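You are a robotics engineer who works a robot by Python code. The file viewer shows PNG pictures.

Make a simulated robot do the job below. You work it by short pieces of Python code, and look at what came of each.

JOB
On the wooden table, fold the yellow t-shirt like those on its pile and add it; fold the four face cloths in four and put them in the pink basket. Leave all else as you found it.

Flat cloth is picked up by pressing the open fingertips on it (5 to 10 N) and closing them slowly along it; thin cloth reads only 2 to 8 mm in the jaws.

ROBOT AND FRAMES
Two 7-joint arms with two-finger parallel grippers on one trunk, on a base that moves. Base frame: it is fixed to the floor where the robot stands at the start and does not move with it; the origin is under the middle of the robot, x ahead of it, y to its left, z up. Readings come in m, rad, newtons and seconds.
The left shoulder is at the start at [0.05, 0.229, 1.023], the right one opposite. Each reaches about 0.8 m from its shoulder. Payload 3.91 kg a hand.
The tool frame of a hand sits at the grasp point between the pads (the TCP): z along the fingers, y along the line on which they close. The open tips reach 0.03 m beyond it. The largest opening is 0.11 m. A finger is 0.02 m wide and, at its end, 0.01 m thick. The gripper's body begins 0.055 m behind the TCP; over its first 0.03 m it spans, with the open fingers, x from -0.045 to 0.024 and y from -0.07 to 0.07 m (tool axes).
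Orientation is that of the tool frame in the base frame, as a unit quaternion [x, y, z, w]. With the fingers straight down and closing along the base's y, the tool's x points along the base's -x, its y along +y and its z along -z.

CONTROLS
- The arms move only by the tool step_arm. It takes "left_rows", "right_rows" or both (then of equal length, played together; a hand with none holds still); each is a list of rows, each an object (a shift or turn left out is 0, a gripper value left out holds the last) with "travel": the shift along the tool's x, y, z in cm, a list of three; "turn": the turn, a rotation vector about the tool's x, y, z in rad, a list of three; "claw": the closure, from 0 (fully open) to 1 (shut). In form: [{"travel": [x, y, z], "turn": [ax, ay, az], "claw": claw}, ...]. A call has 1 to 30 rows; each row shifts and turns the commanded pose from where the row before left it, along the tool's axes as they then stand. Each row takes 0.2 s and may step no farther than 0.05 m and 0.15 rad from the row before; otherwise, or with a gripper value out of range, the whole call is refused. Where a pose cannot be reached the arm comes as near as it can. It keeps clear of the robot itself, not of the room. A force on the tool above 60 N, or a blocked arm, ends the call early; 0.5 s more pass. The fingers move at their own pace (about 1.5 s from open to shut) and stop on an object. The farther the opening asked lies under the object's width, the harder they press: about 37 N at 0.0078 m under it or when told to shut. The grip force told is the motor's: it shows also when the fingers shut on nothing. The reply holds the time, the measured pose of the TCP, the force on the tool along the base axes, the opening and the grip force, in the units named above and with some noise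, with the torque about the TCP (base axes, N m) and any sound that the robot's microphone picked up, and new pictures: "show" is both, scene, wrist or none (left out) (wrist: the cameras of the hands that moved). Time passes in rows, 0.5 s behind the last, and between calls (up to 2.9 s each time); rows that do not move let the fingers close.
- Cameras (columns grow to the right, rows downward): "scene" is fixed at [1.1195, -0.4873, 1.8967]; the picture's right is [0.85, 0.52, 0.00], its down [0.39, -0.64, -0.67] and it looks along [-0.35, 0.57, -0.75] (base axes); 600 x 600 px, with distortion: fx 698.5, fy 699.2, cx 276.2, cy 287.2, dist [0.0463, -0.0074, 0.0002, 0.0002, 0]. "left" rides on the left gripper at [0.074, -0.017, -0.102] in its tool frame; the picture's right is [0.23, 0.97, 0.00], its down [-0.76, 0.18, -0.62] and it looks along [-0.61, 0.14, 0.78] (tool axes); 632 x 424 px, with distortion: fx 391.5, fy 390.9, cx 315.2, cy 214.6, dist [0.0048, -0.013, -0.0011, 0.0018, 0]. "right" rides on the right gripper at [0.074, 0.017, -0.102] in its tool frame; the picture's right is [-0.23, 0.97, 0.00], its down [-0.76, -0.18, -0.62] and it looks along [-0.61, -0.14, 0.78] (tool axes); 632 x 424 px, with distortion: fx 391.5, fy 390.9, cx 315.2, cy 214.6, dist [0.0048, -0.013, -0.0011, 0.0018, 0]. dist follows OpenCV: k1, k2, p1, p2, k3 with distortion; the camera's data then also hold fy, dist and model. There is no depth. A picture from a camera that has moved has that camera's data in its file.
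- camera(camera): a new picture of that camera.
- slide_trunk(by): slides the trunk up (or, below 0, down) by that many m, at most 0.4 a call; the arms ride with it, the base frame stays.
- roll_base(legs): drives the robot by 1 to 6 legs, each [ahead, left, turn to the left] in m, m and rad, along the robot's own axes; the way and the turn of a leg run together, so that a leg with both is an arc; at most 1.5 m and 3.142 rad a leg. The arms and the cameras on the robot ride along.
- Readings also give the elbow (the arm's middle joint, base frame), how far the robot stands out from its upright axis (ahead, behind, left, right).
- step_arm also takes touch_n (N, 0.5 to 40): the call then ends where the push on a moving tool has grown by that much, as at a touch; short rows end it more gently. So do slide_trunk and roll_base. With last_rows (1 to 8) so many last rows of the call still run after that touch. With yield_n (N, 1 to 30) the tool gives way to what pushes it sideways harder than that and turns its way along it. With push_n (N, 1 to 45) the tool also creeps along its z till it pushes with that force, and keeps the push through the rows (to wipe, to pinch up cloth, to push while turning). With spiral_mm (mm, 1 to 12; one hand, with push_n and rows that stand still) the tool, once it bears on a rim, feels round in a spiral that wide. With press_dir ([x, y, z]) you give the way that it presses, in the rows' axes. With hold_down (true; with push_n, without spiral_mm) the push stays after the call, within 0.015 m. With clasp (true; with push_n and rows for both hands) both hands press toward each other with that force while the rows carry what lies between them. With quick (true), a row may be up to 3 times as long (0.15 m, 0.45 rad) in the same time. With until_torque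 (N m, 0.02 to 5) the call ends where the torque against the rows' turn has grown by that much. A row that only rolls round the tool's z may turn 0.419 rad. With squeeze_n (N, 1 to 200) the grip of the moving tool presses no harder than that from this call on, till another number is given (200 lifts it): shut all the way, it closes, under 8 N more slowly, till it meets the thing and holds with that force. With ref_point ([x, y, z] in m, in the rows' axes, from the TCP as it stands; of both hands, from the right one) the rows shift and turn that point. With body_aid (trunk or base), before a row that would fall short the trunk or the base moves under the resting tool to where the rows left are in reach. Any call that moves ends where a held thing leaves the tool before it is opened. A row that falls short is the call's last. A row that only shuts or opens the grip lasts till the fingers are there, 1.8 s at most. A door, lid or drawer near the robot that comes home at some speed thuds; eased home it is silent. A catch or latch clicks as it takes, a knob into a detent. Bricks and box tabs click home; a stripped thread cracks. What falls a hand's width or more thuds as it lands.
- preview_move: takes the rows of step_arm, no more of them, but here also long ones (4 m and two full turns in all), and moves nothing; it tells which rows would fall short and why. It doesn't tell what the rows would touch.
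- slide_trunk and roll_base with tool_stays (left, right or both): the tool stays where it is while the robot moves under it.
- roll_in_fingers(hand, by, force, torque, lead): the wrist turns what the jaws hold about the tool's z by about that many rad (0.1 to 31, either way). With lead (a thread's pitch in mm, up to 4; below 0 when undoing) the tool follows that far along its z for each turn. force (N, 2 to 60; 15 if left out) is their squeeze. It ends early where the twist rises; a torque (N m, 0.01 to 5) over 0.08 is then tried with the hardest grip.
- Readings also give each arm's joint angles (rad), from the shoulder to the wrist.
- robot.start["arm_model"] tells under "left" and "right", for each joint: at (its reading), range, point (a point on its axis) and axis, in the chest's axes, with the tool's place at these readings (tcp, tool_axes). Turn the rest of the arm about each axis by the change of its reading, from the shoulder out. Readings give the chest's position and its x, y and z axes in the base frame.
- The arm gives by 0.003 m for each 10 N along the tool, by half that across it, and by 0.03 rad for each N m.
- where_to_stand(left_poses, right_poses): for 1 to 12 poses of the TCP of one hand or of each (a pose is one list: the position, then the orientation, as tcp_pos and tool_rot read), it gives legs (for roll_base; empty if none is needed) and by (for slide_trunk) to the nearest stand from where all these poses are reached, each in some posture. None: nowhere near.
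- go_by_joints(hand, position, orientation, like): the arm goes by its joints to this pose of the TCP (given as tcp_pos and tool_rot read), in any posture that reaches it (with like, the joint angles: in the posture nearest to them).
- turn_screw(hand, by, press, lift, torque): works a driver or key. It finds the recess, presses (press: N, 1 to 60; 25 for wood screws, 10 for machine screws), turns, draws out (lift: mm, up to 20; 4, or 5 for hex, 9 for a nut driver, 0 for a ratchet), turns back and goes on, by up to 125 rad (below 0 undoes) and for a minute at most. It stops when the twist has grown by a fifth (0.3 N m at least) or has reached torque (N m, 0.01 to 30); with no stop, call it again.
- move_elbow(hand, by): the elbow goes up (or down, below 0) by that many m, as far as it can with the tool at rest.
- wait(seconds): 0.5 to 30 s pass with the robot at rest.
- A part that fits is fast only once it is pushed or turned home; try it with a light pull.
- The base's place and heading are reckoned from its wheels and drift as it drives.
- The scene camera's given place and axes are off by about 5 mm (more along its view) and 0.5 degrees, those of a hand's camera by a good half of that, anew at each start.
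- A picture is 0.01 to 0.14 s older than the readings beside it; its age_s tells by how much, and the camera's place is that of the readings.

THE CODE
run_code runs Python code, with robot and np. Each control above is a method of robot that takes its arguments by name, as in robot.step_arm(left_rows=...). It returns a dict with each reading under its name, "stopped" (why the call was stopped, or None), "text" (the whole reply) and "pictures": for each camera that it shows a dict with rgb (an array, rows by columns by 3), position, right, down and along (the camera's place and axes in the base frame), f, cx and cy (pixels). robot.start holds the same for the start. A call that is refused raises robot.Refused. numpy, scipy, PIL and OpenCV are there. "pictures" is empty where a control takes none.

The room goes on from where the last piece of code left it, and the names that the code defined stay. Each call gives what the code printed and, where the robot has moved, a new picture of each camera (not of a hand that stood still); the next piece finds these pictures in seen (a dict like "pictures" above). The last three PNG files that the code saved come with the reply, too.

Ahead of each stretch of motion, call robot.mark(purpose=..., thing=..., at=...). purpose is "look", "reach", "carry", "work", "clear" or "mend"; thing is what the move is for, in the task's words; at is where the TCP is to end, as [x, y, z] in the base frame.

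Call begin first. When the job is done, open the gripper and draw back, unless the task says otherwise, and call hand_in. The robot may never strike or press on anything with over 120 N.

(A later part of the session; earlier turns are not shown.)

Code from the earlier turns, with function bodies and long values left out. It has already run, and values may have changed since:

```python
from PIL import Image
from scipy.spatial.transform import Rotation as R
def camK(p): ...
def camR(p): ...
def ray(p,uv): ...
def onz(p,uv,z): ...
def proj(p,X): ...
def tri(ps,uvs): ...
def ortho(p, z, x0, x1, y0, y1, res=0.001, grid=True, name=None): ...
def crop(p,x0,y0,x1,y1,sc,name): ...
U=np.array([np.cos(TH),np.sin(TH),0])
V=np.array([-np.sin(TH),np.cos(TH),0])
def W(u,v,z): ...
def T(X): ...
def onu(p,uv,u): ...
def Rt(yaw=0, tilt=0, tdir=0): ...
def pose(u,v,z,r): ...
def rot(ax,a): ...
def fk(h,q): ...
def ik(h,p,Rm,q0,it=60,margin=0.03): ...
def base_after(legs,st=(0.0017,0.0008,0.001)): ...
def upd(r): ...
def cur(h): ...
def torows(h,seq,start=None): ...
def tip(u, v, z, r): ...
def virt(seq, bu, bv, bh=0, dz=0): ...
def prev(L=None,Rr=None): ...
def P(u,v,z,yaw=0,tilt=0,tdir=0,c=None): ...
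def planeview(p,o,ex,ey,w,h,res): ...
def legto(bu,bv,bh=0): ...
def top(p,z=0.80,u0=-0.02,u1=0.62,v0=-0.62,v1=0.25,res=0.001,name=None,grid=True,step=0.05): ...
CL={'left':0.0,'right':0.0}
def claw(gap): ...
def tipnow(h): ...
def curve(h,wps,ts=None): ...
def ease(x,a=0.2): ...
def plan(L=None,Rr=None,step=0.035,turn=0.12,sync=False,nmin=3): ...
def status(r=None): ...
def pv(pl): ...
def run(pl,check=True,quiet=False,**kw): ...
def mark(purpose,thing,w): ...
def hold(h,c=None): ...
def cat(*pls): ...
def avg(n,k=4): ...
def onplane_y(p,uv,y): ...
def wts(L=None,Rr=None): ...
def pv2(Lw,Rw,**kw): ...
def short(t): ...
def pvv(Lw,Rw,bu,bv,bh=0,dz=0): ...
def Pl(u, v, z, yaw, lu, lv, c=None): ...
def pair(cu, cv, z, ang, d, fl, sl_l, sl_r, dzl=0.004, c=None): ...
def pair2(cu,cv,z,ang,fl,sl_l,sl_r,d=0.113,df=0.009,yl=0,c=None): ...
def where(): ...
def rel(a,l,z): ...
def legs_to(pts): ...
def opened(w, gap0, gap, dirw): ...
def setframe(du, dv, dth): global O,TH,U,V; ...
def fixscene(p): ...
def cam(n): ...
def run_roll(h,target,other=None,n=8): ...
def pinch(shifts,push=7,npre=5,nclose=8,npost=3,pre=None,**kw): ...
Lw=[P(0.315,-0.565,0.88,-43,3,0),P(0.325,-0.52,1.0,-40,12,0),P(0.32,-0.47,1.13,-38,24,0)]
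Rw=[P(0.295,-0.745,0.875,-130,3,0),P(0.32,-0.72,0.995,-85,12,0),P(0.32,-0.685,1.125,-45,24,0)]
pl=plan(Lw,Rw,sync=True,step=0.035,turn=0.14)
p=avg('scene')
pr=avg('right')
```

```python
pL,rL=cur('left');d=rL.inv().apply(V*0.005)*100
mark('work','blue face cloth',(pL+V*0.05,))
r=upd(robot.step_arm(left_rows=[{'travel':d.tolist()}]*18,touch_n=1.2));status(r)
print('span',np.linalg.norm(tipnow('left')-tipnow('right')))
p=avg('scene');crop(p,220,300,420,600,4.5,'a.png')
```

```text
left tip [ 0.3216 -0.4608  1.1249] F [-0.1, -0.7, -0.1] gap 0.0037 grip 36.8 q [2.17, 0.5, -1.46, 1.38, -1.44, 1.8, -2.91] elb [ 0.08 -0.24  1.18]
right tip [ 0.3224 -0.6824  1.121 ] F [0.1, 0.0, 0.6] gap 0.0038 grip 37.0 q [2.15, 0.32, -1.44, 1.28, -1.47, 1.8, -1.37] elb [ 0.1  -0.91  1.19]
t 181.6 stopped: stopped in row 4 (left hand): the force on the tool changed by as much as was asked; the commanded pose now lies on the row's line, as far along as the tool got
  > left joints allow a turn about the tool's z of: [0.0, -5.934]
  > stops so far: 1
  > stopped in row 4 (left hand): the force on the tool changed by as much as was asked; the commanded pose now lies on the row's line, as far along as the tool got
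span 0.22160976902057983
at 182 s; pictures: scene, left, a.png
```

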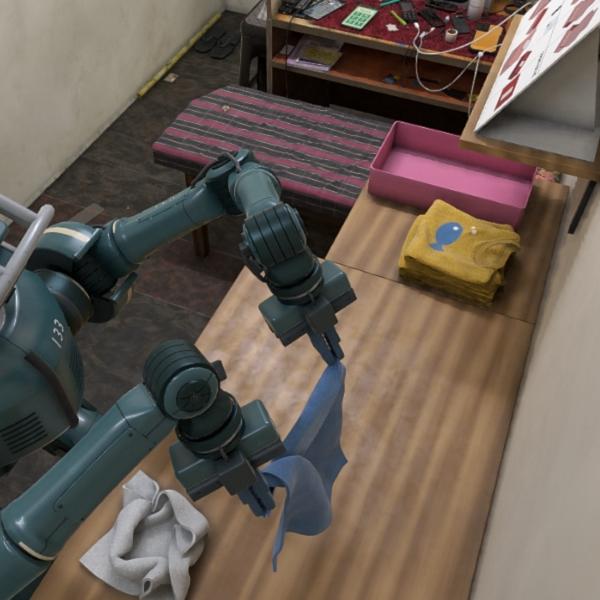

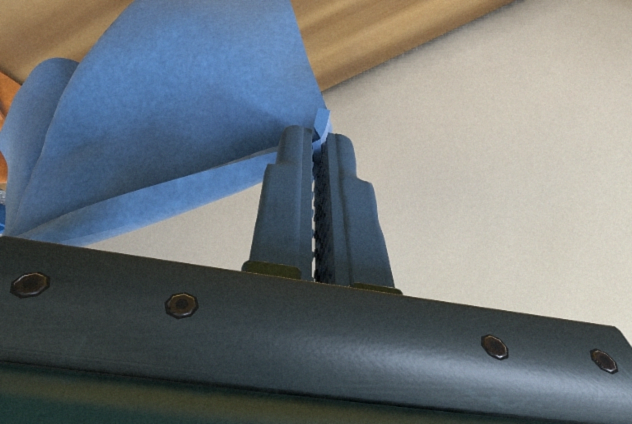

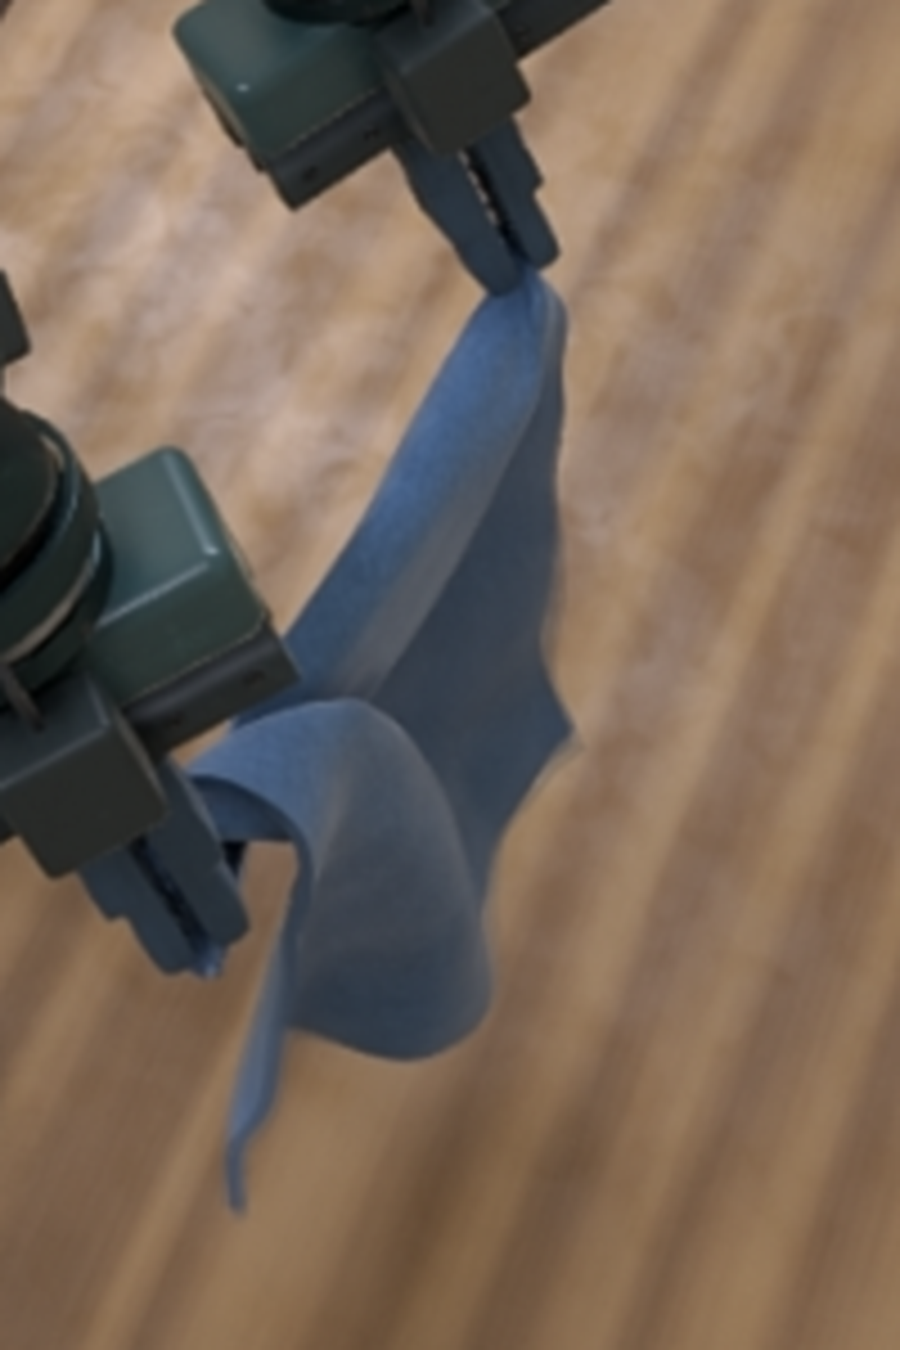

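```python
Rw=[P(0.322,-0.66,1.121,-120,22,0),P(0.322,-0.655,1.121,-210,20,0),P(0.322,-0.668,1.121,-288,20,0)]
pl=plan(None,Rw,step=0.03,turn=0.148);print(len(pl['right']),pv(pl))
# pure rolls may be faster: use rows of up to 0.3 rad about the tool's z
pR,rR=cur('right');n=14;seq=[]
for i in range(1,n+1):
    s=ease(i/n);rr=rR*R.from_rotvec([0,0,4.2*s]);dv=0.026*np.sin(np.pi*min(1,s*0.85))
    seq.append((pR+V*dv,rr,None))
print(pv({'right':seq}))
```

```text
36 every row is in reach
every row is in reach
at 184 s; pictures: scene
```

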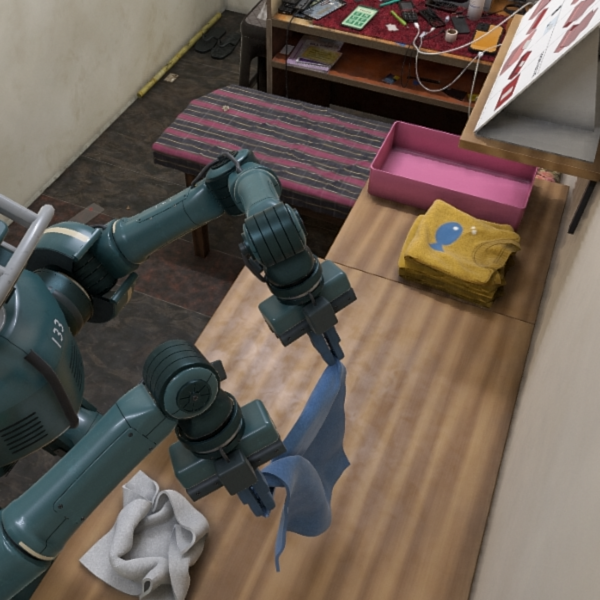

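```python
pR,rR=cur('right');d=(rR.inv().apply(V*0.0125)*100).tolist();n=14
rows=[{'travel':d}]*2+[{'turn':[0,0,4.15*(ease((i+1)/n)-ease(i/n))]} for i in range(n)]
mark('mend','blue face cloth',(pR+V*0.025,))
r=upd(robot.step_arm(right_rows=rows));status(r)
p=avg('scene');crop(p,220,300,420,600,4.5,'a.png')
```

```text
left tip [ 0.3216 -0.4608  1.125 ] F [-0.1, -0.4, -0.1] gap 0.0037 grip 37.0 q [2.17, 0.5, -1.46, 1.38, -1.44, 1.8, -2.91] elb [ 0.08 -0.24  1.18]
right tip [ 0.3225 -0.6572  1.121 ] F [0.2, -0.1, 0.5] gap 0.0032 grip 37.3 q [2.24, 0.25, -1.59, 1.23, -1.34, 1.7, 2.78] elb [ 0.09 -0.89  1.21]
t 187.9 stopped: None
  > right joints allow a turn about the tool's z of: [0.175, -5.76]
  > stops so far: 1
at 188 s; pictures: scene, right, a.png
```

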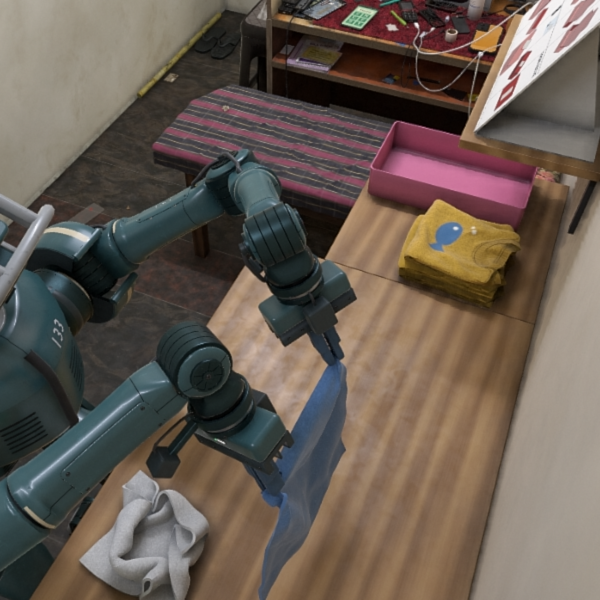

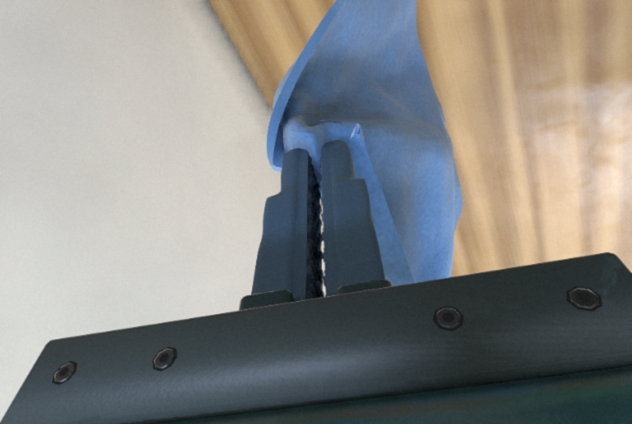

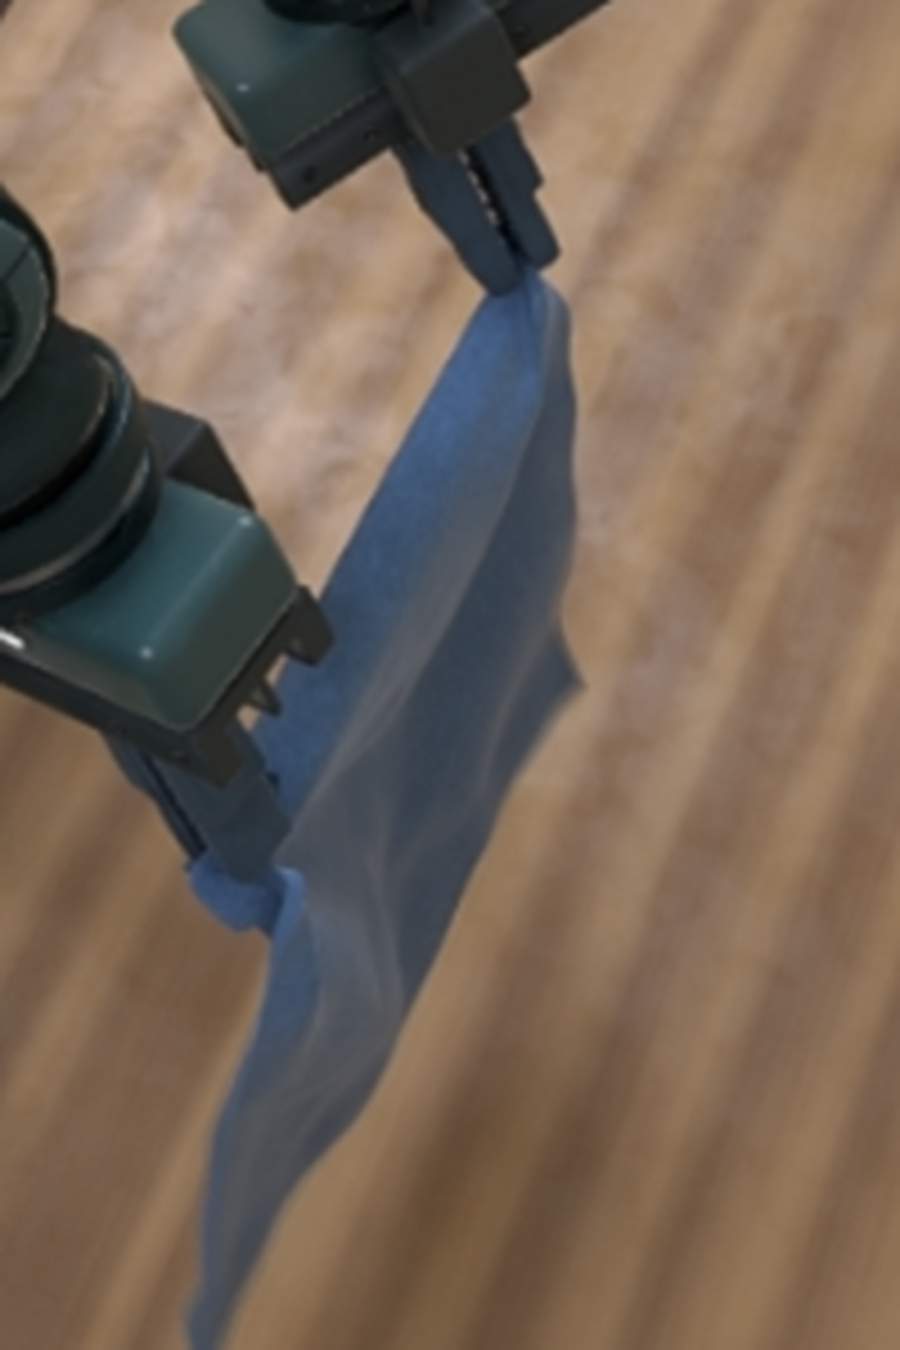

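```python
mark('carry','blue face cloth',P(0.32,-0.37,1.12))
r=upd(robot.roll_base(legs=legs_to([(-0.2,-0.32,0)])));print(r['stopped'],where());print(tipnow('left'),tipnow('right'))
vl,vr=-0.195,-0.395
Lw=[P(0.20,vl,1.08,-38,20,0),P(0.16,vl,1.045,-40,16,0),P(0.19,vl,1.005,-42,12,0),P(0.25,vl,0.965,-43,8,0),P(0.325,vl,0.935,-43,4,0)]
Rw=[P(0.21,vr,1.075,-284,20,0),P(0.17,vr,1.04,-284,16,0),P(0.20,vr,1.0,-284,12,0),P(0.26,vr,0.96,-284,8,0),P(0.335,vr,0.93,-284,4,0)]
pl=plan(Lw,Rw,sync=True,step=0.028);print(len(pl['left']),pv(pl))
```

```text
None (array([-0.197, -0.324]), 0.3)
[ 0.32048385 -0.17826236  1.12511253] [ 0.32312004 -0.37486767  1.12104609]
20 every row is in reach
at 191 s; pictures: scene, right, left
```

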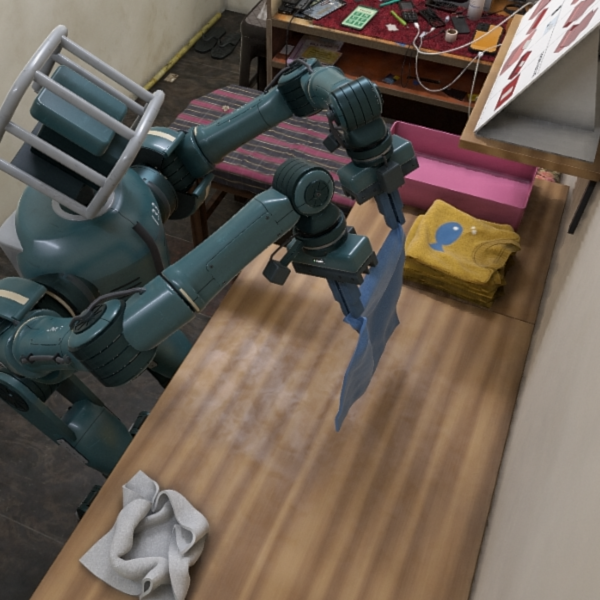

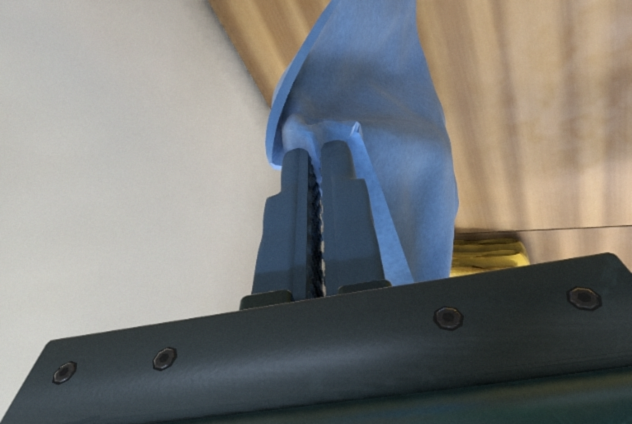

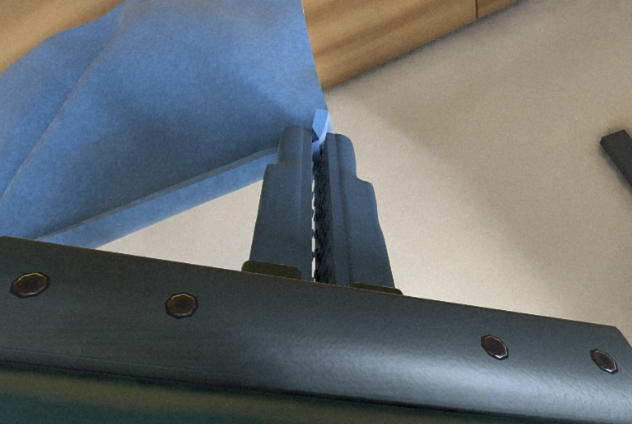

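```python
p2=cam('scene');p1=dict(p2);p1['position']=p2['position']+V*0.2825-U*0.001
for a,b in[((349,452),(399,322)),((263,601),(336,432)),((337,362),(401,226))]:
    X,e=tri([p1,p2],[a,b]);print(T(X).round(3),e)
```

```text
[ 0.364 -0.193  0.907] [array([-1.1, -0.5]), array([1. , 0.4])]
[ 0.334 -0.446  0.899] [array([0.8, 0.4]), array([-0.6, -0.3])]
[ 0.337 -0.209  1.15 ] [array([0.8, 0.3]), array([-0.6, -0.3])]
at 192 s; pictures: none, as the robot has not moved
```

```python
vl,vr=-0.195,-0.395
Lw=[P(0.20,vl,1.095,-38,20,0),P(0.15,vl,1.065,-40,16,0),P(0.19,vl,1.025,-42,12,0),P(0.255,vl,0.98,-43,8,0),P(0.33,vl,0.945,-43,4,0)]
Rw=[P(0.21,vr,1.09,-284,20,0),P(0.16,vr,1.06,-284,16,0),P(0.20,vr,1.02,-284,12,0),P(0.265,vr,0.975,-284,8,0),P(0.34,vr,0.94,-284,4,0)]
mark('work','blue face cloth',Rw[-1])
r=run(plan(Lw,Rw,sync=True,step=0.028))
top(cam('scene'),z=0.803,name='a.png',res=0.0005,v1=-0.05,v0=-0.55,u0=0.05,u1=0.5);
```

```text
left tip [ 0.3302 -0.196   0.9454] F [0.2, -0.9, -0.1] gap 0.0037 grip 37.2 q [1.9, 0.47, -1.62, 1.37, -1.35, 1.68, -2.99] elb [0.12 0.03 1.11]
right tip [ 0.3403 -0.3961  0.9395] F [-0.2, 0.4, 0.5] gap 0.0032 grip 36.9 q [2.21, 0.2, -2.18, 1.25, -0.88, 1.35, 2.63] elb [ 0.11 -0.6   1.2 ]
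t 197.2 stopped: None
  > left joints allow a turn about the tool's z of: [0.0, -6.283]
  > right joints allow a turn about the tool's z of: [0.524, -5.76]
  > stops so far: 1
at 197 s; pictures: scene, right, left, a.png
```

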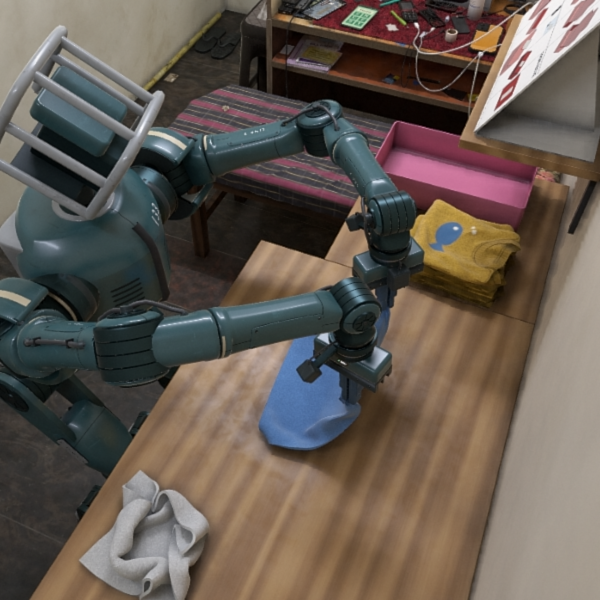

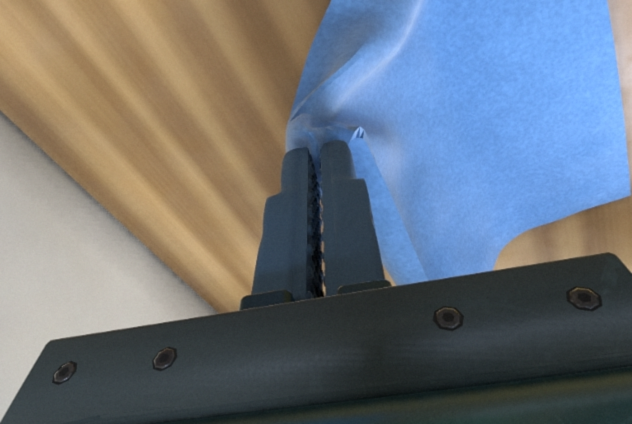

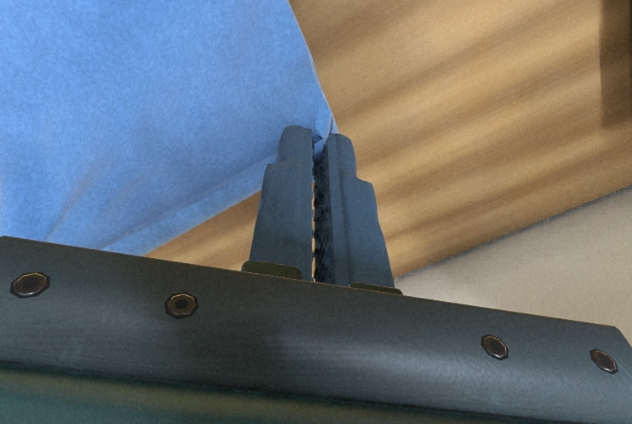

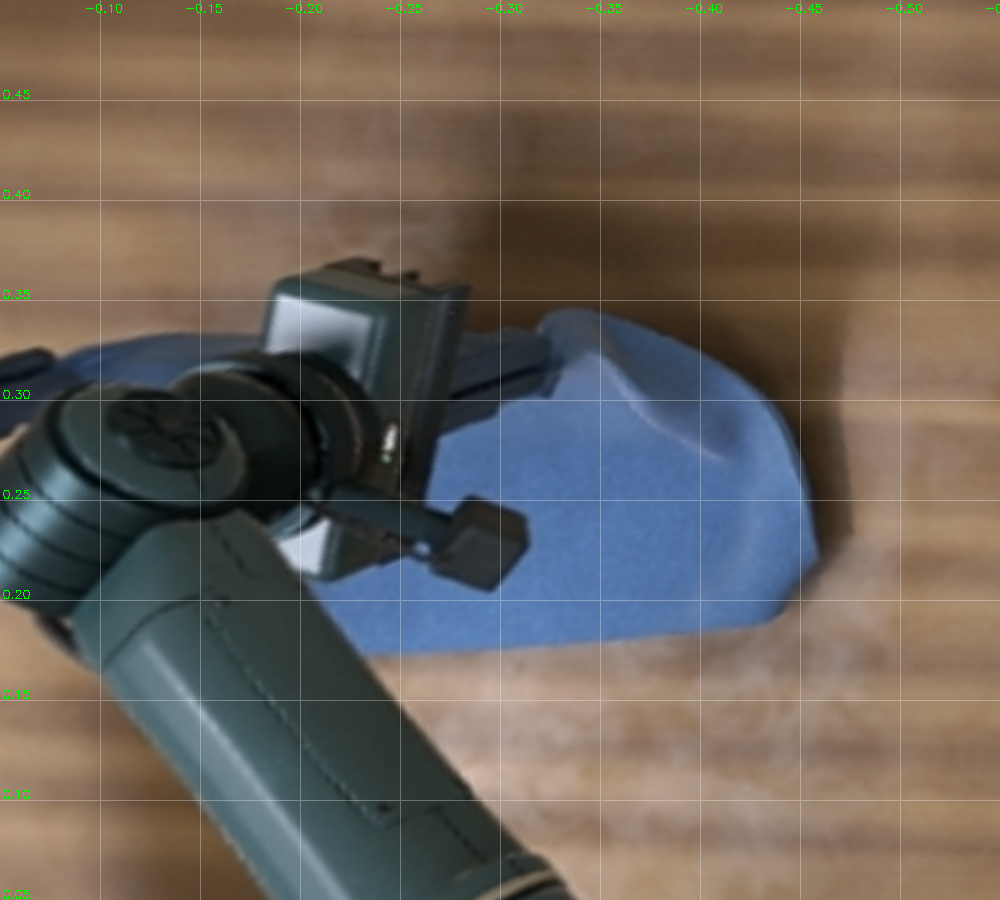

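```python
p=avg('scene',6);crop(p,245,350,385,465,8,'a.png')
pr=avg('right');top(pr,z=0.803,name='b.png',res=0.0005,v1=-0.05,v0=-0.55,u0=0.05,u1=0.5)
print(T(onz(pr,[[631,197],[608,2],[515,238]],0.803)).round(3))
```

```text
[[ 0.173 -0.181  0.803]
 [ 0.182 -0.344  0.803]
 [ 0.262 -0.17   0.803]]
at 197 s; pictures: a.png, b.png
```

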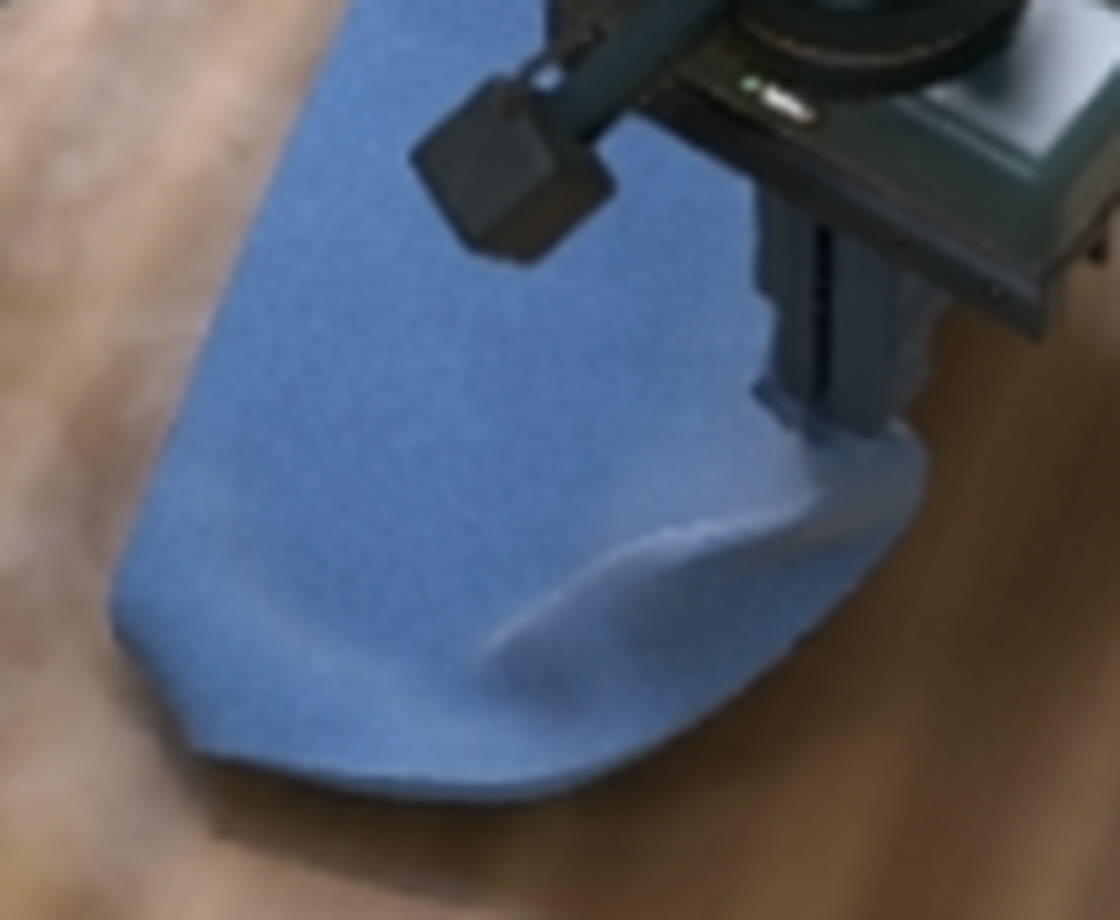

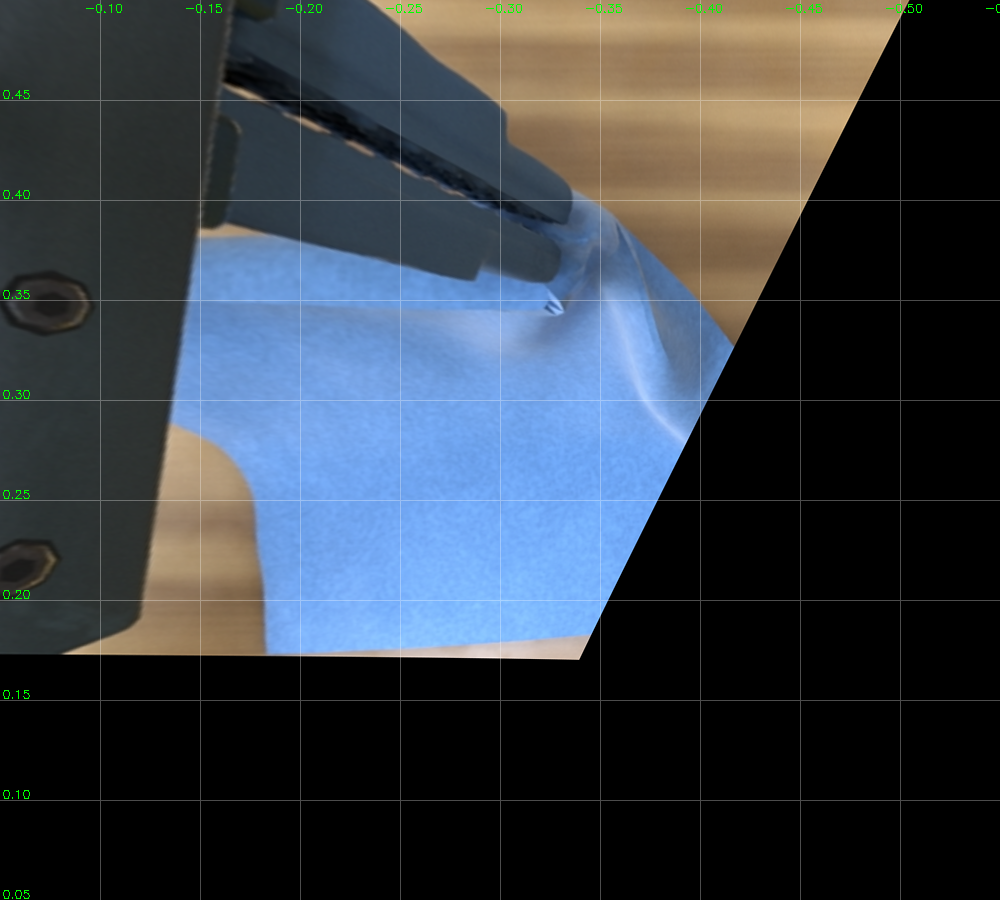

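```python
Lw=[P(0.36,-0.18,0.955,-33,7,0),P(0.40,-0.16,0.97,-27,12,0)]
Rw=[P(0.37,-0.38,0.955,-284,7,0),P(0.41,-0.36,0.975,-284,12,0)]
mark('mend','blue face cloth',Rw[-1])
r=run(plan(Lw,Rw,sync=True,step=0.022))
p=avg('scene',3);crop(p,255,320,415,465,7,'a.png');top(p,z=0.803,name='b.png',res=0.0005,v1=-0.05,v0=-0.55,u0=0.1,u1=0.5);
```

```text
left tip [ 0.3998 -0.1599  0.9699] F [-0.2, -0.8, -0.1] gap 0.0035 grip 37.1 q [1.93, 0.44, -1.66, 1.15, -1.44, 1.6, -2.92] elb [0.12 0.02 1.12]
right tip [ 0.4099 -0.3595  0.9749] F [0.0, 0.4, 0.4] gap 0.0032 grip 37.4 q [2.12, -0.01, -2.15, 0.82, -0.92, 1.42, 2.5] elb [ 0.12 -0.54  1.17]
t 199.0 stopped: None
  > left joints allow a turn about the tool's z of: [0.0, -5.934]
  > right joints allow a turn about the tool's z of: [0.524, -5.585]
  > stops so far: 1
at 199 s; pictures: scene, right, left, a.png, b.png
```

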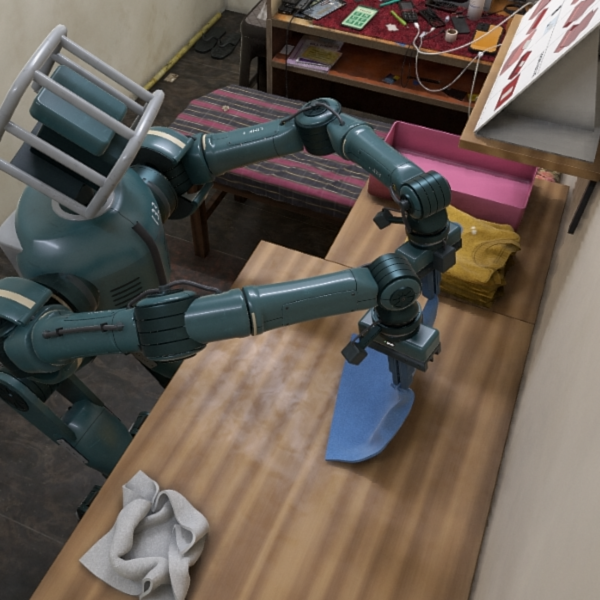

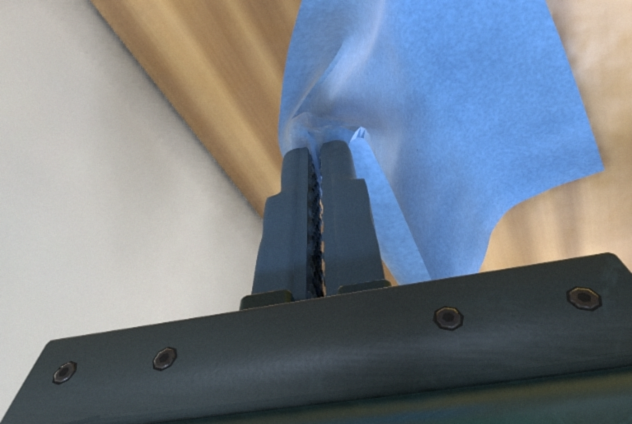

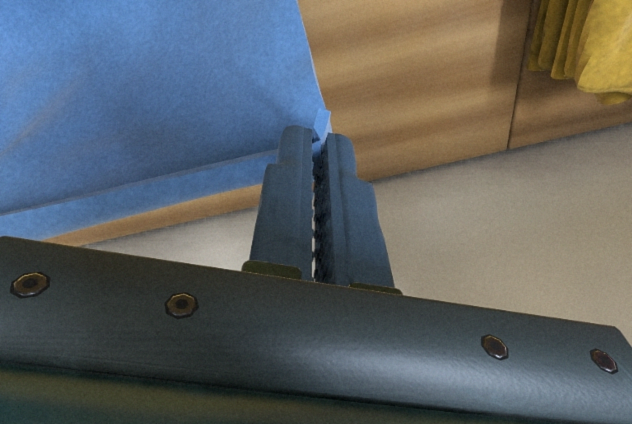

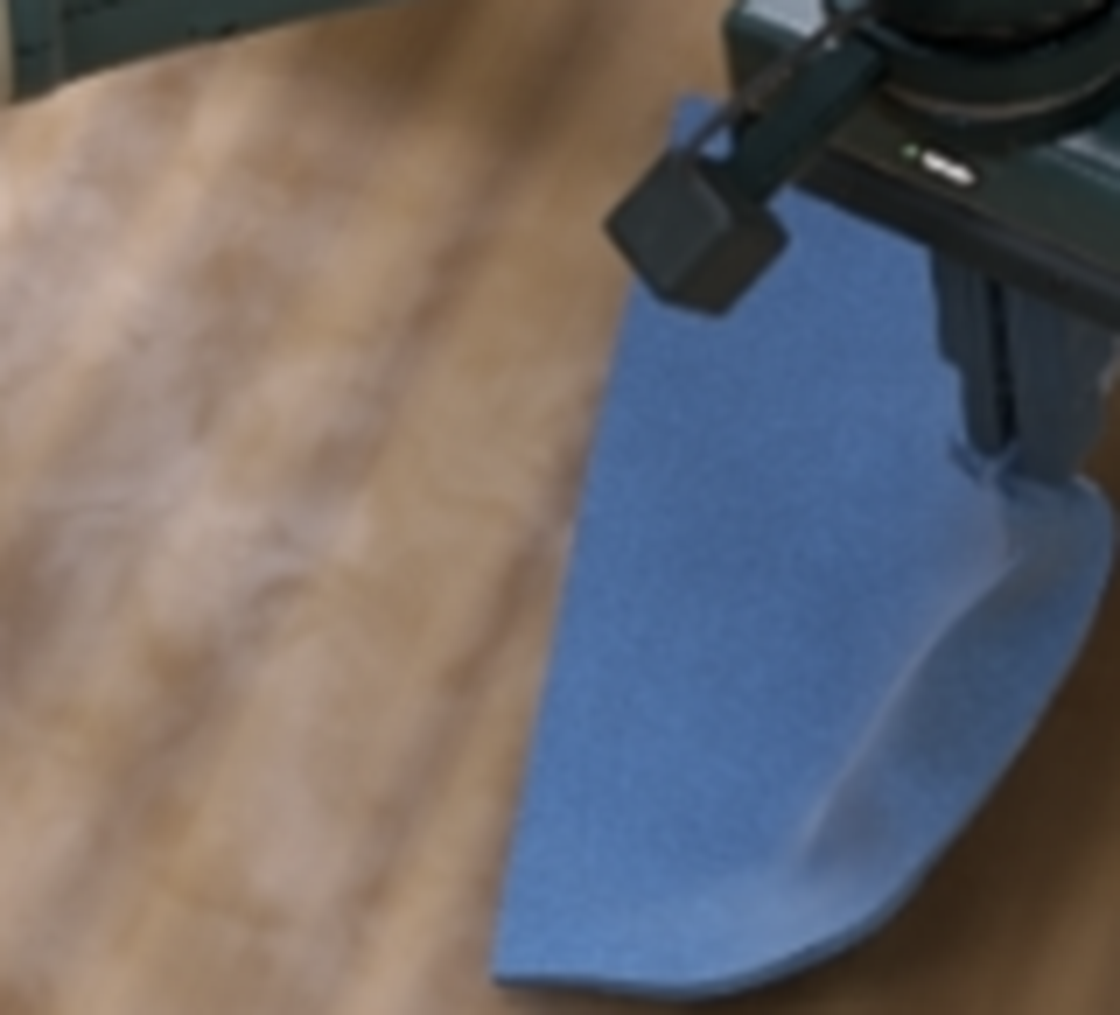

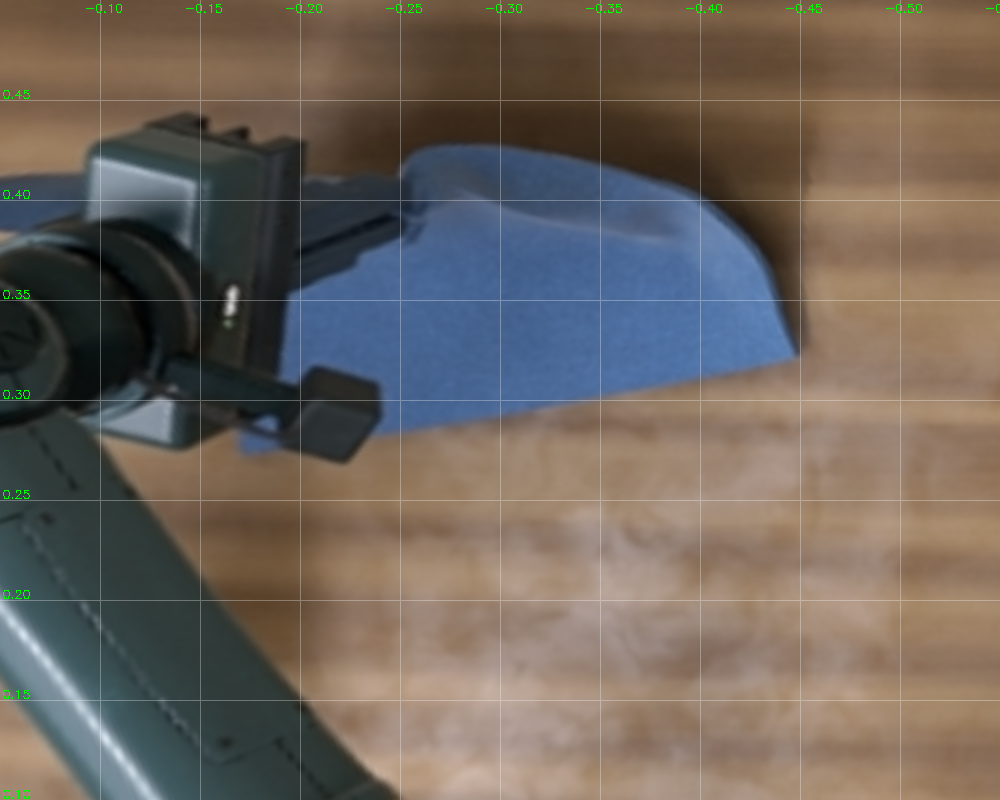

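```python
where()
p=cam('scene'); top(p,u0=-0.1,u1=0.65,v0=-1.05,v1=0.5,name='top.png')
```

```text
at 199 s; pictures: top.png
```

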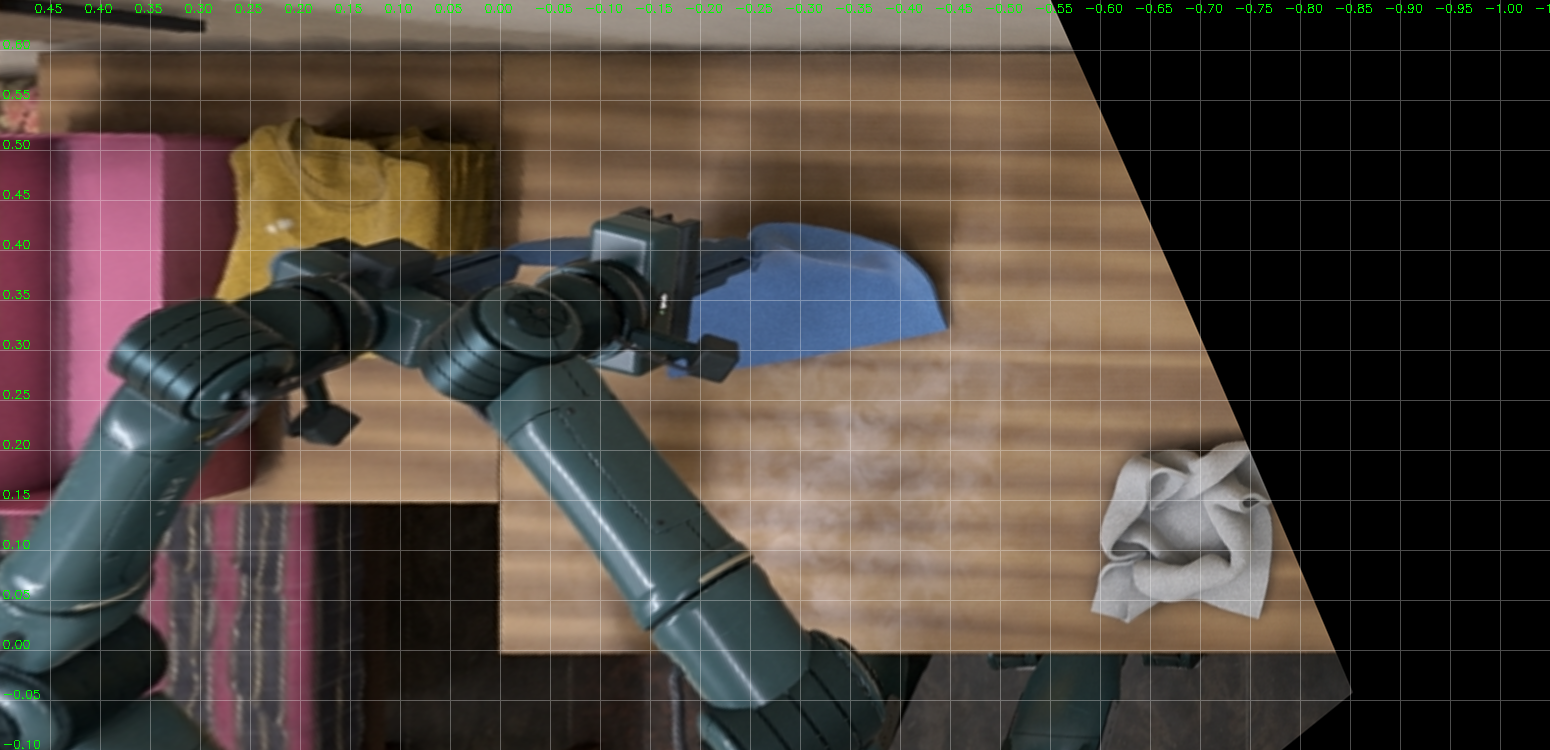

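```python
p=cam('scene'); Image.fromarray(p['rgb']).resize((1200,1200),Image.LANCZOS).save('s.png')
pl_=cam('left'); pr_=cam('right')
Image.fromarray(pl_['rgb']).save('l.png');Image.fromarray(pr_['rgb']).save('r.png')
status(); print(where())
```

```text
left tip [ 0.3998 -0.1599  0.9699] F [-0.2, -0.8, -0.1] gap 0.0035 grip 37.1 q [1.93, 0.44, -1.66, 1.15, -1.44, 1.6, -2.92] elb [0.12 0.02 1.12]
right tip [ 0.4099 -0.3595  0.9749] F [0.0, 0.4, 0.4] gap 0.0032 grip 37.4 q [2.12, -0.01, -2.15, 0.82, -0.92, 1.42, 2.5] elb [ 0.12 -0.54  1.17]
(array([-0.197, -0.324]), 0.3)
at 199 s; pictures: s.png, l.png, r.png
```

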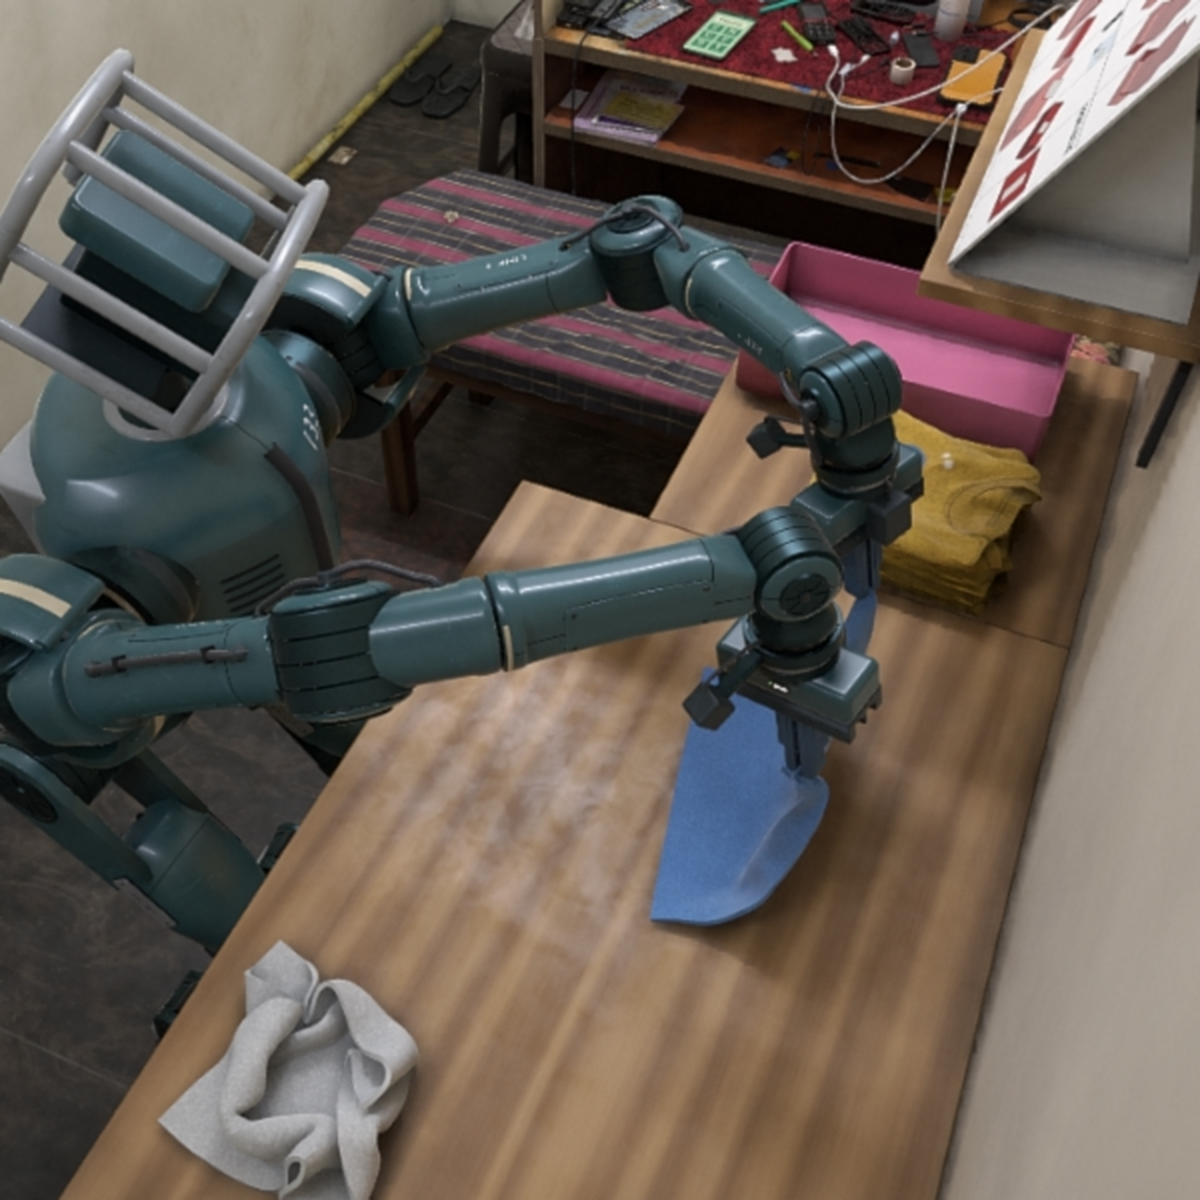

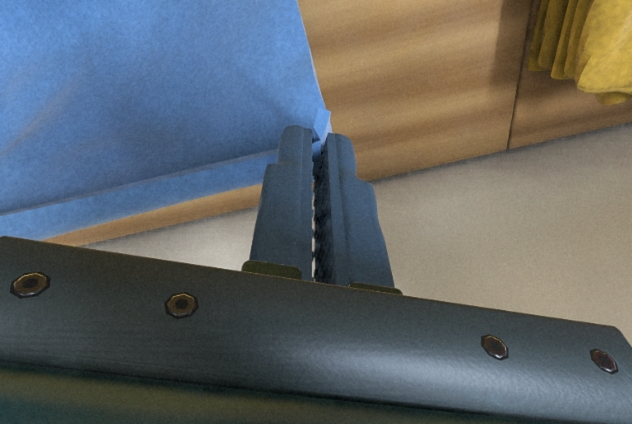

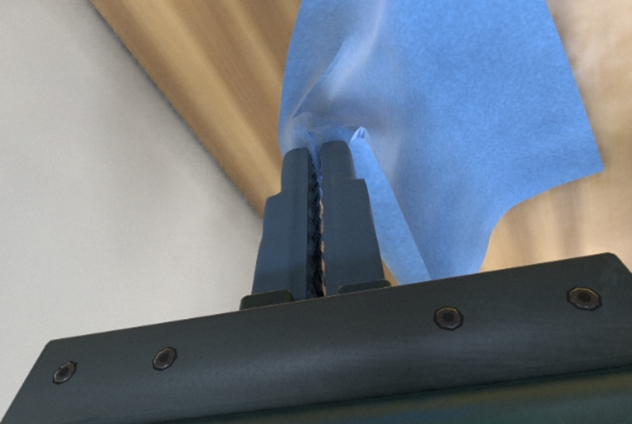

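```python
Lw=[P(0.397,-0.163,0.92,-25,10),P(0.352,-0.172,0.866,-21,6),P(0.312,-0.179,0.834,-18,0)]
Rw=[P(0.427,-0.360,0.922,-281,10),P(0.387,-0.369,0.866,-277,6),P(0.347,-0.376,0.834,-274,0)]
mark('work','blue face cloth',Lw[-1])
pl=plan(Lw,Rw,step=0.018,sync=True); r=run(pl)
p=avg('scene'); top(p,z=0.805,u0=0.15,u1=0.55,v0=-0.55,v1=-0.05,res=0.0005,name='top.png')
```

```text
left tip [ 0.3114 -0.1797  0.8334] F [0.0, -0.9, 0.2] gap 0.0035 grip 36.9 q [1.75, 0.56, -1.74, 1.52, -1.42, 1.51, -2.52] elb [0.12 0.05 1.07]
right tip [ 0.3475 -0.377   0.834 ] F [-0.1, 0.6, 0.6] gap 0.0032 grip 37.9 q [2.0, 0.12, -2.22, 1.18, -0.92, 1.24, 2.46] elb [ 0.14 -0.57  1.14]
t 202.5 stopped: None
  > left joints allow a turn about the tool's z of: [0.349, -5.76]
  > right joints allow a turn about the tool's z of: [0.698, -5.585]
  > stops so far: 1
at 203 s; pictures: scene, right, left, top.png
```

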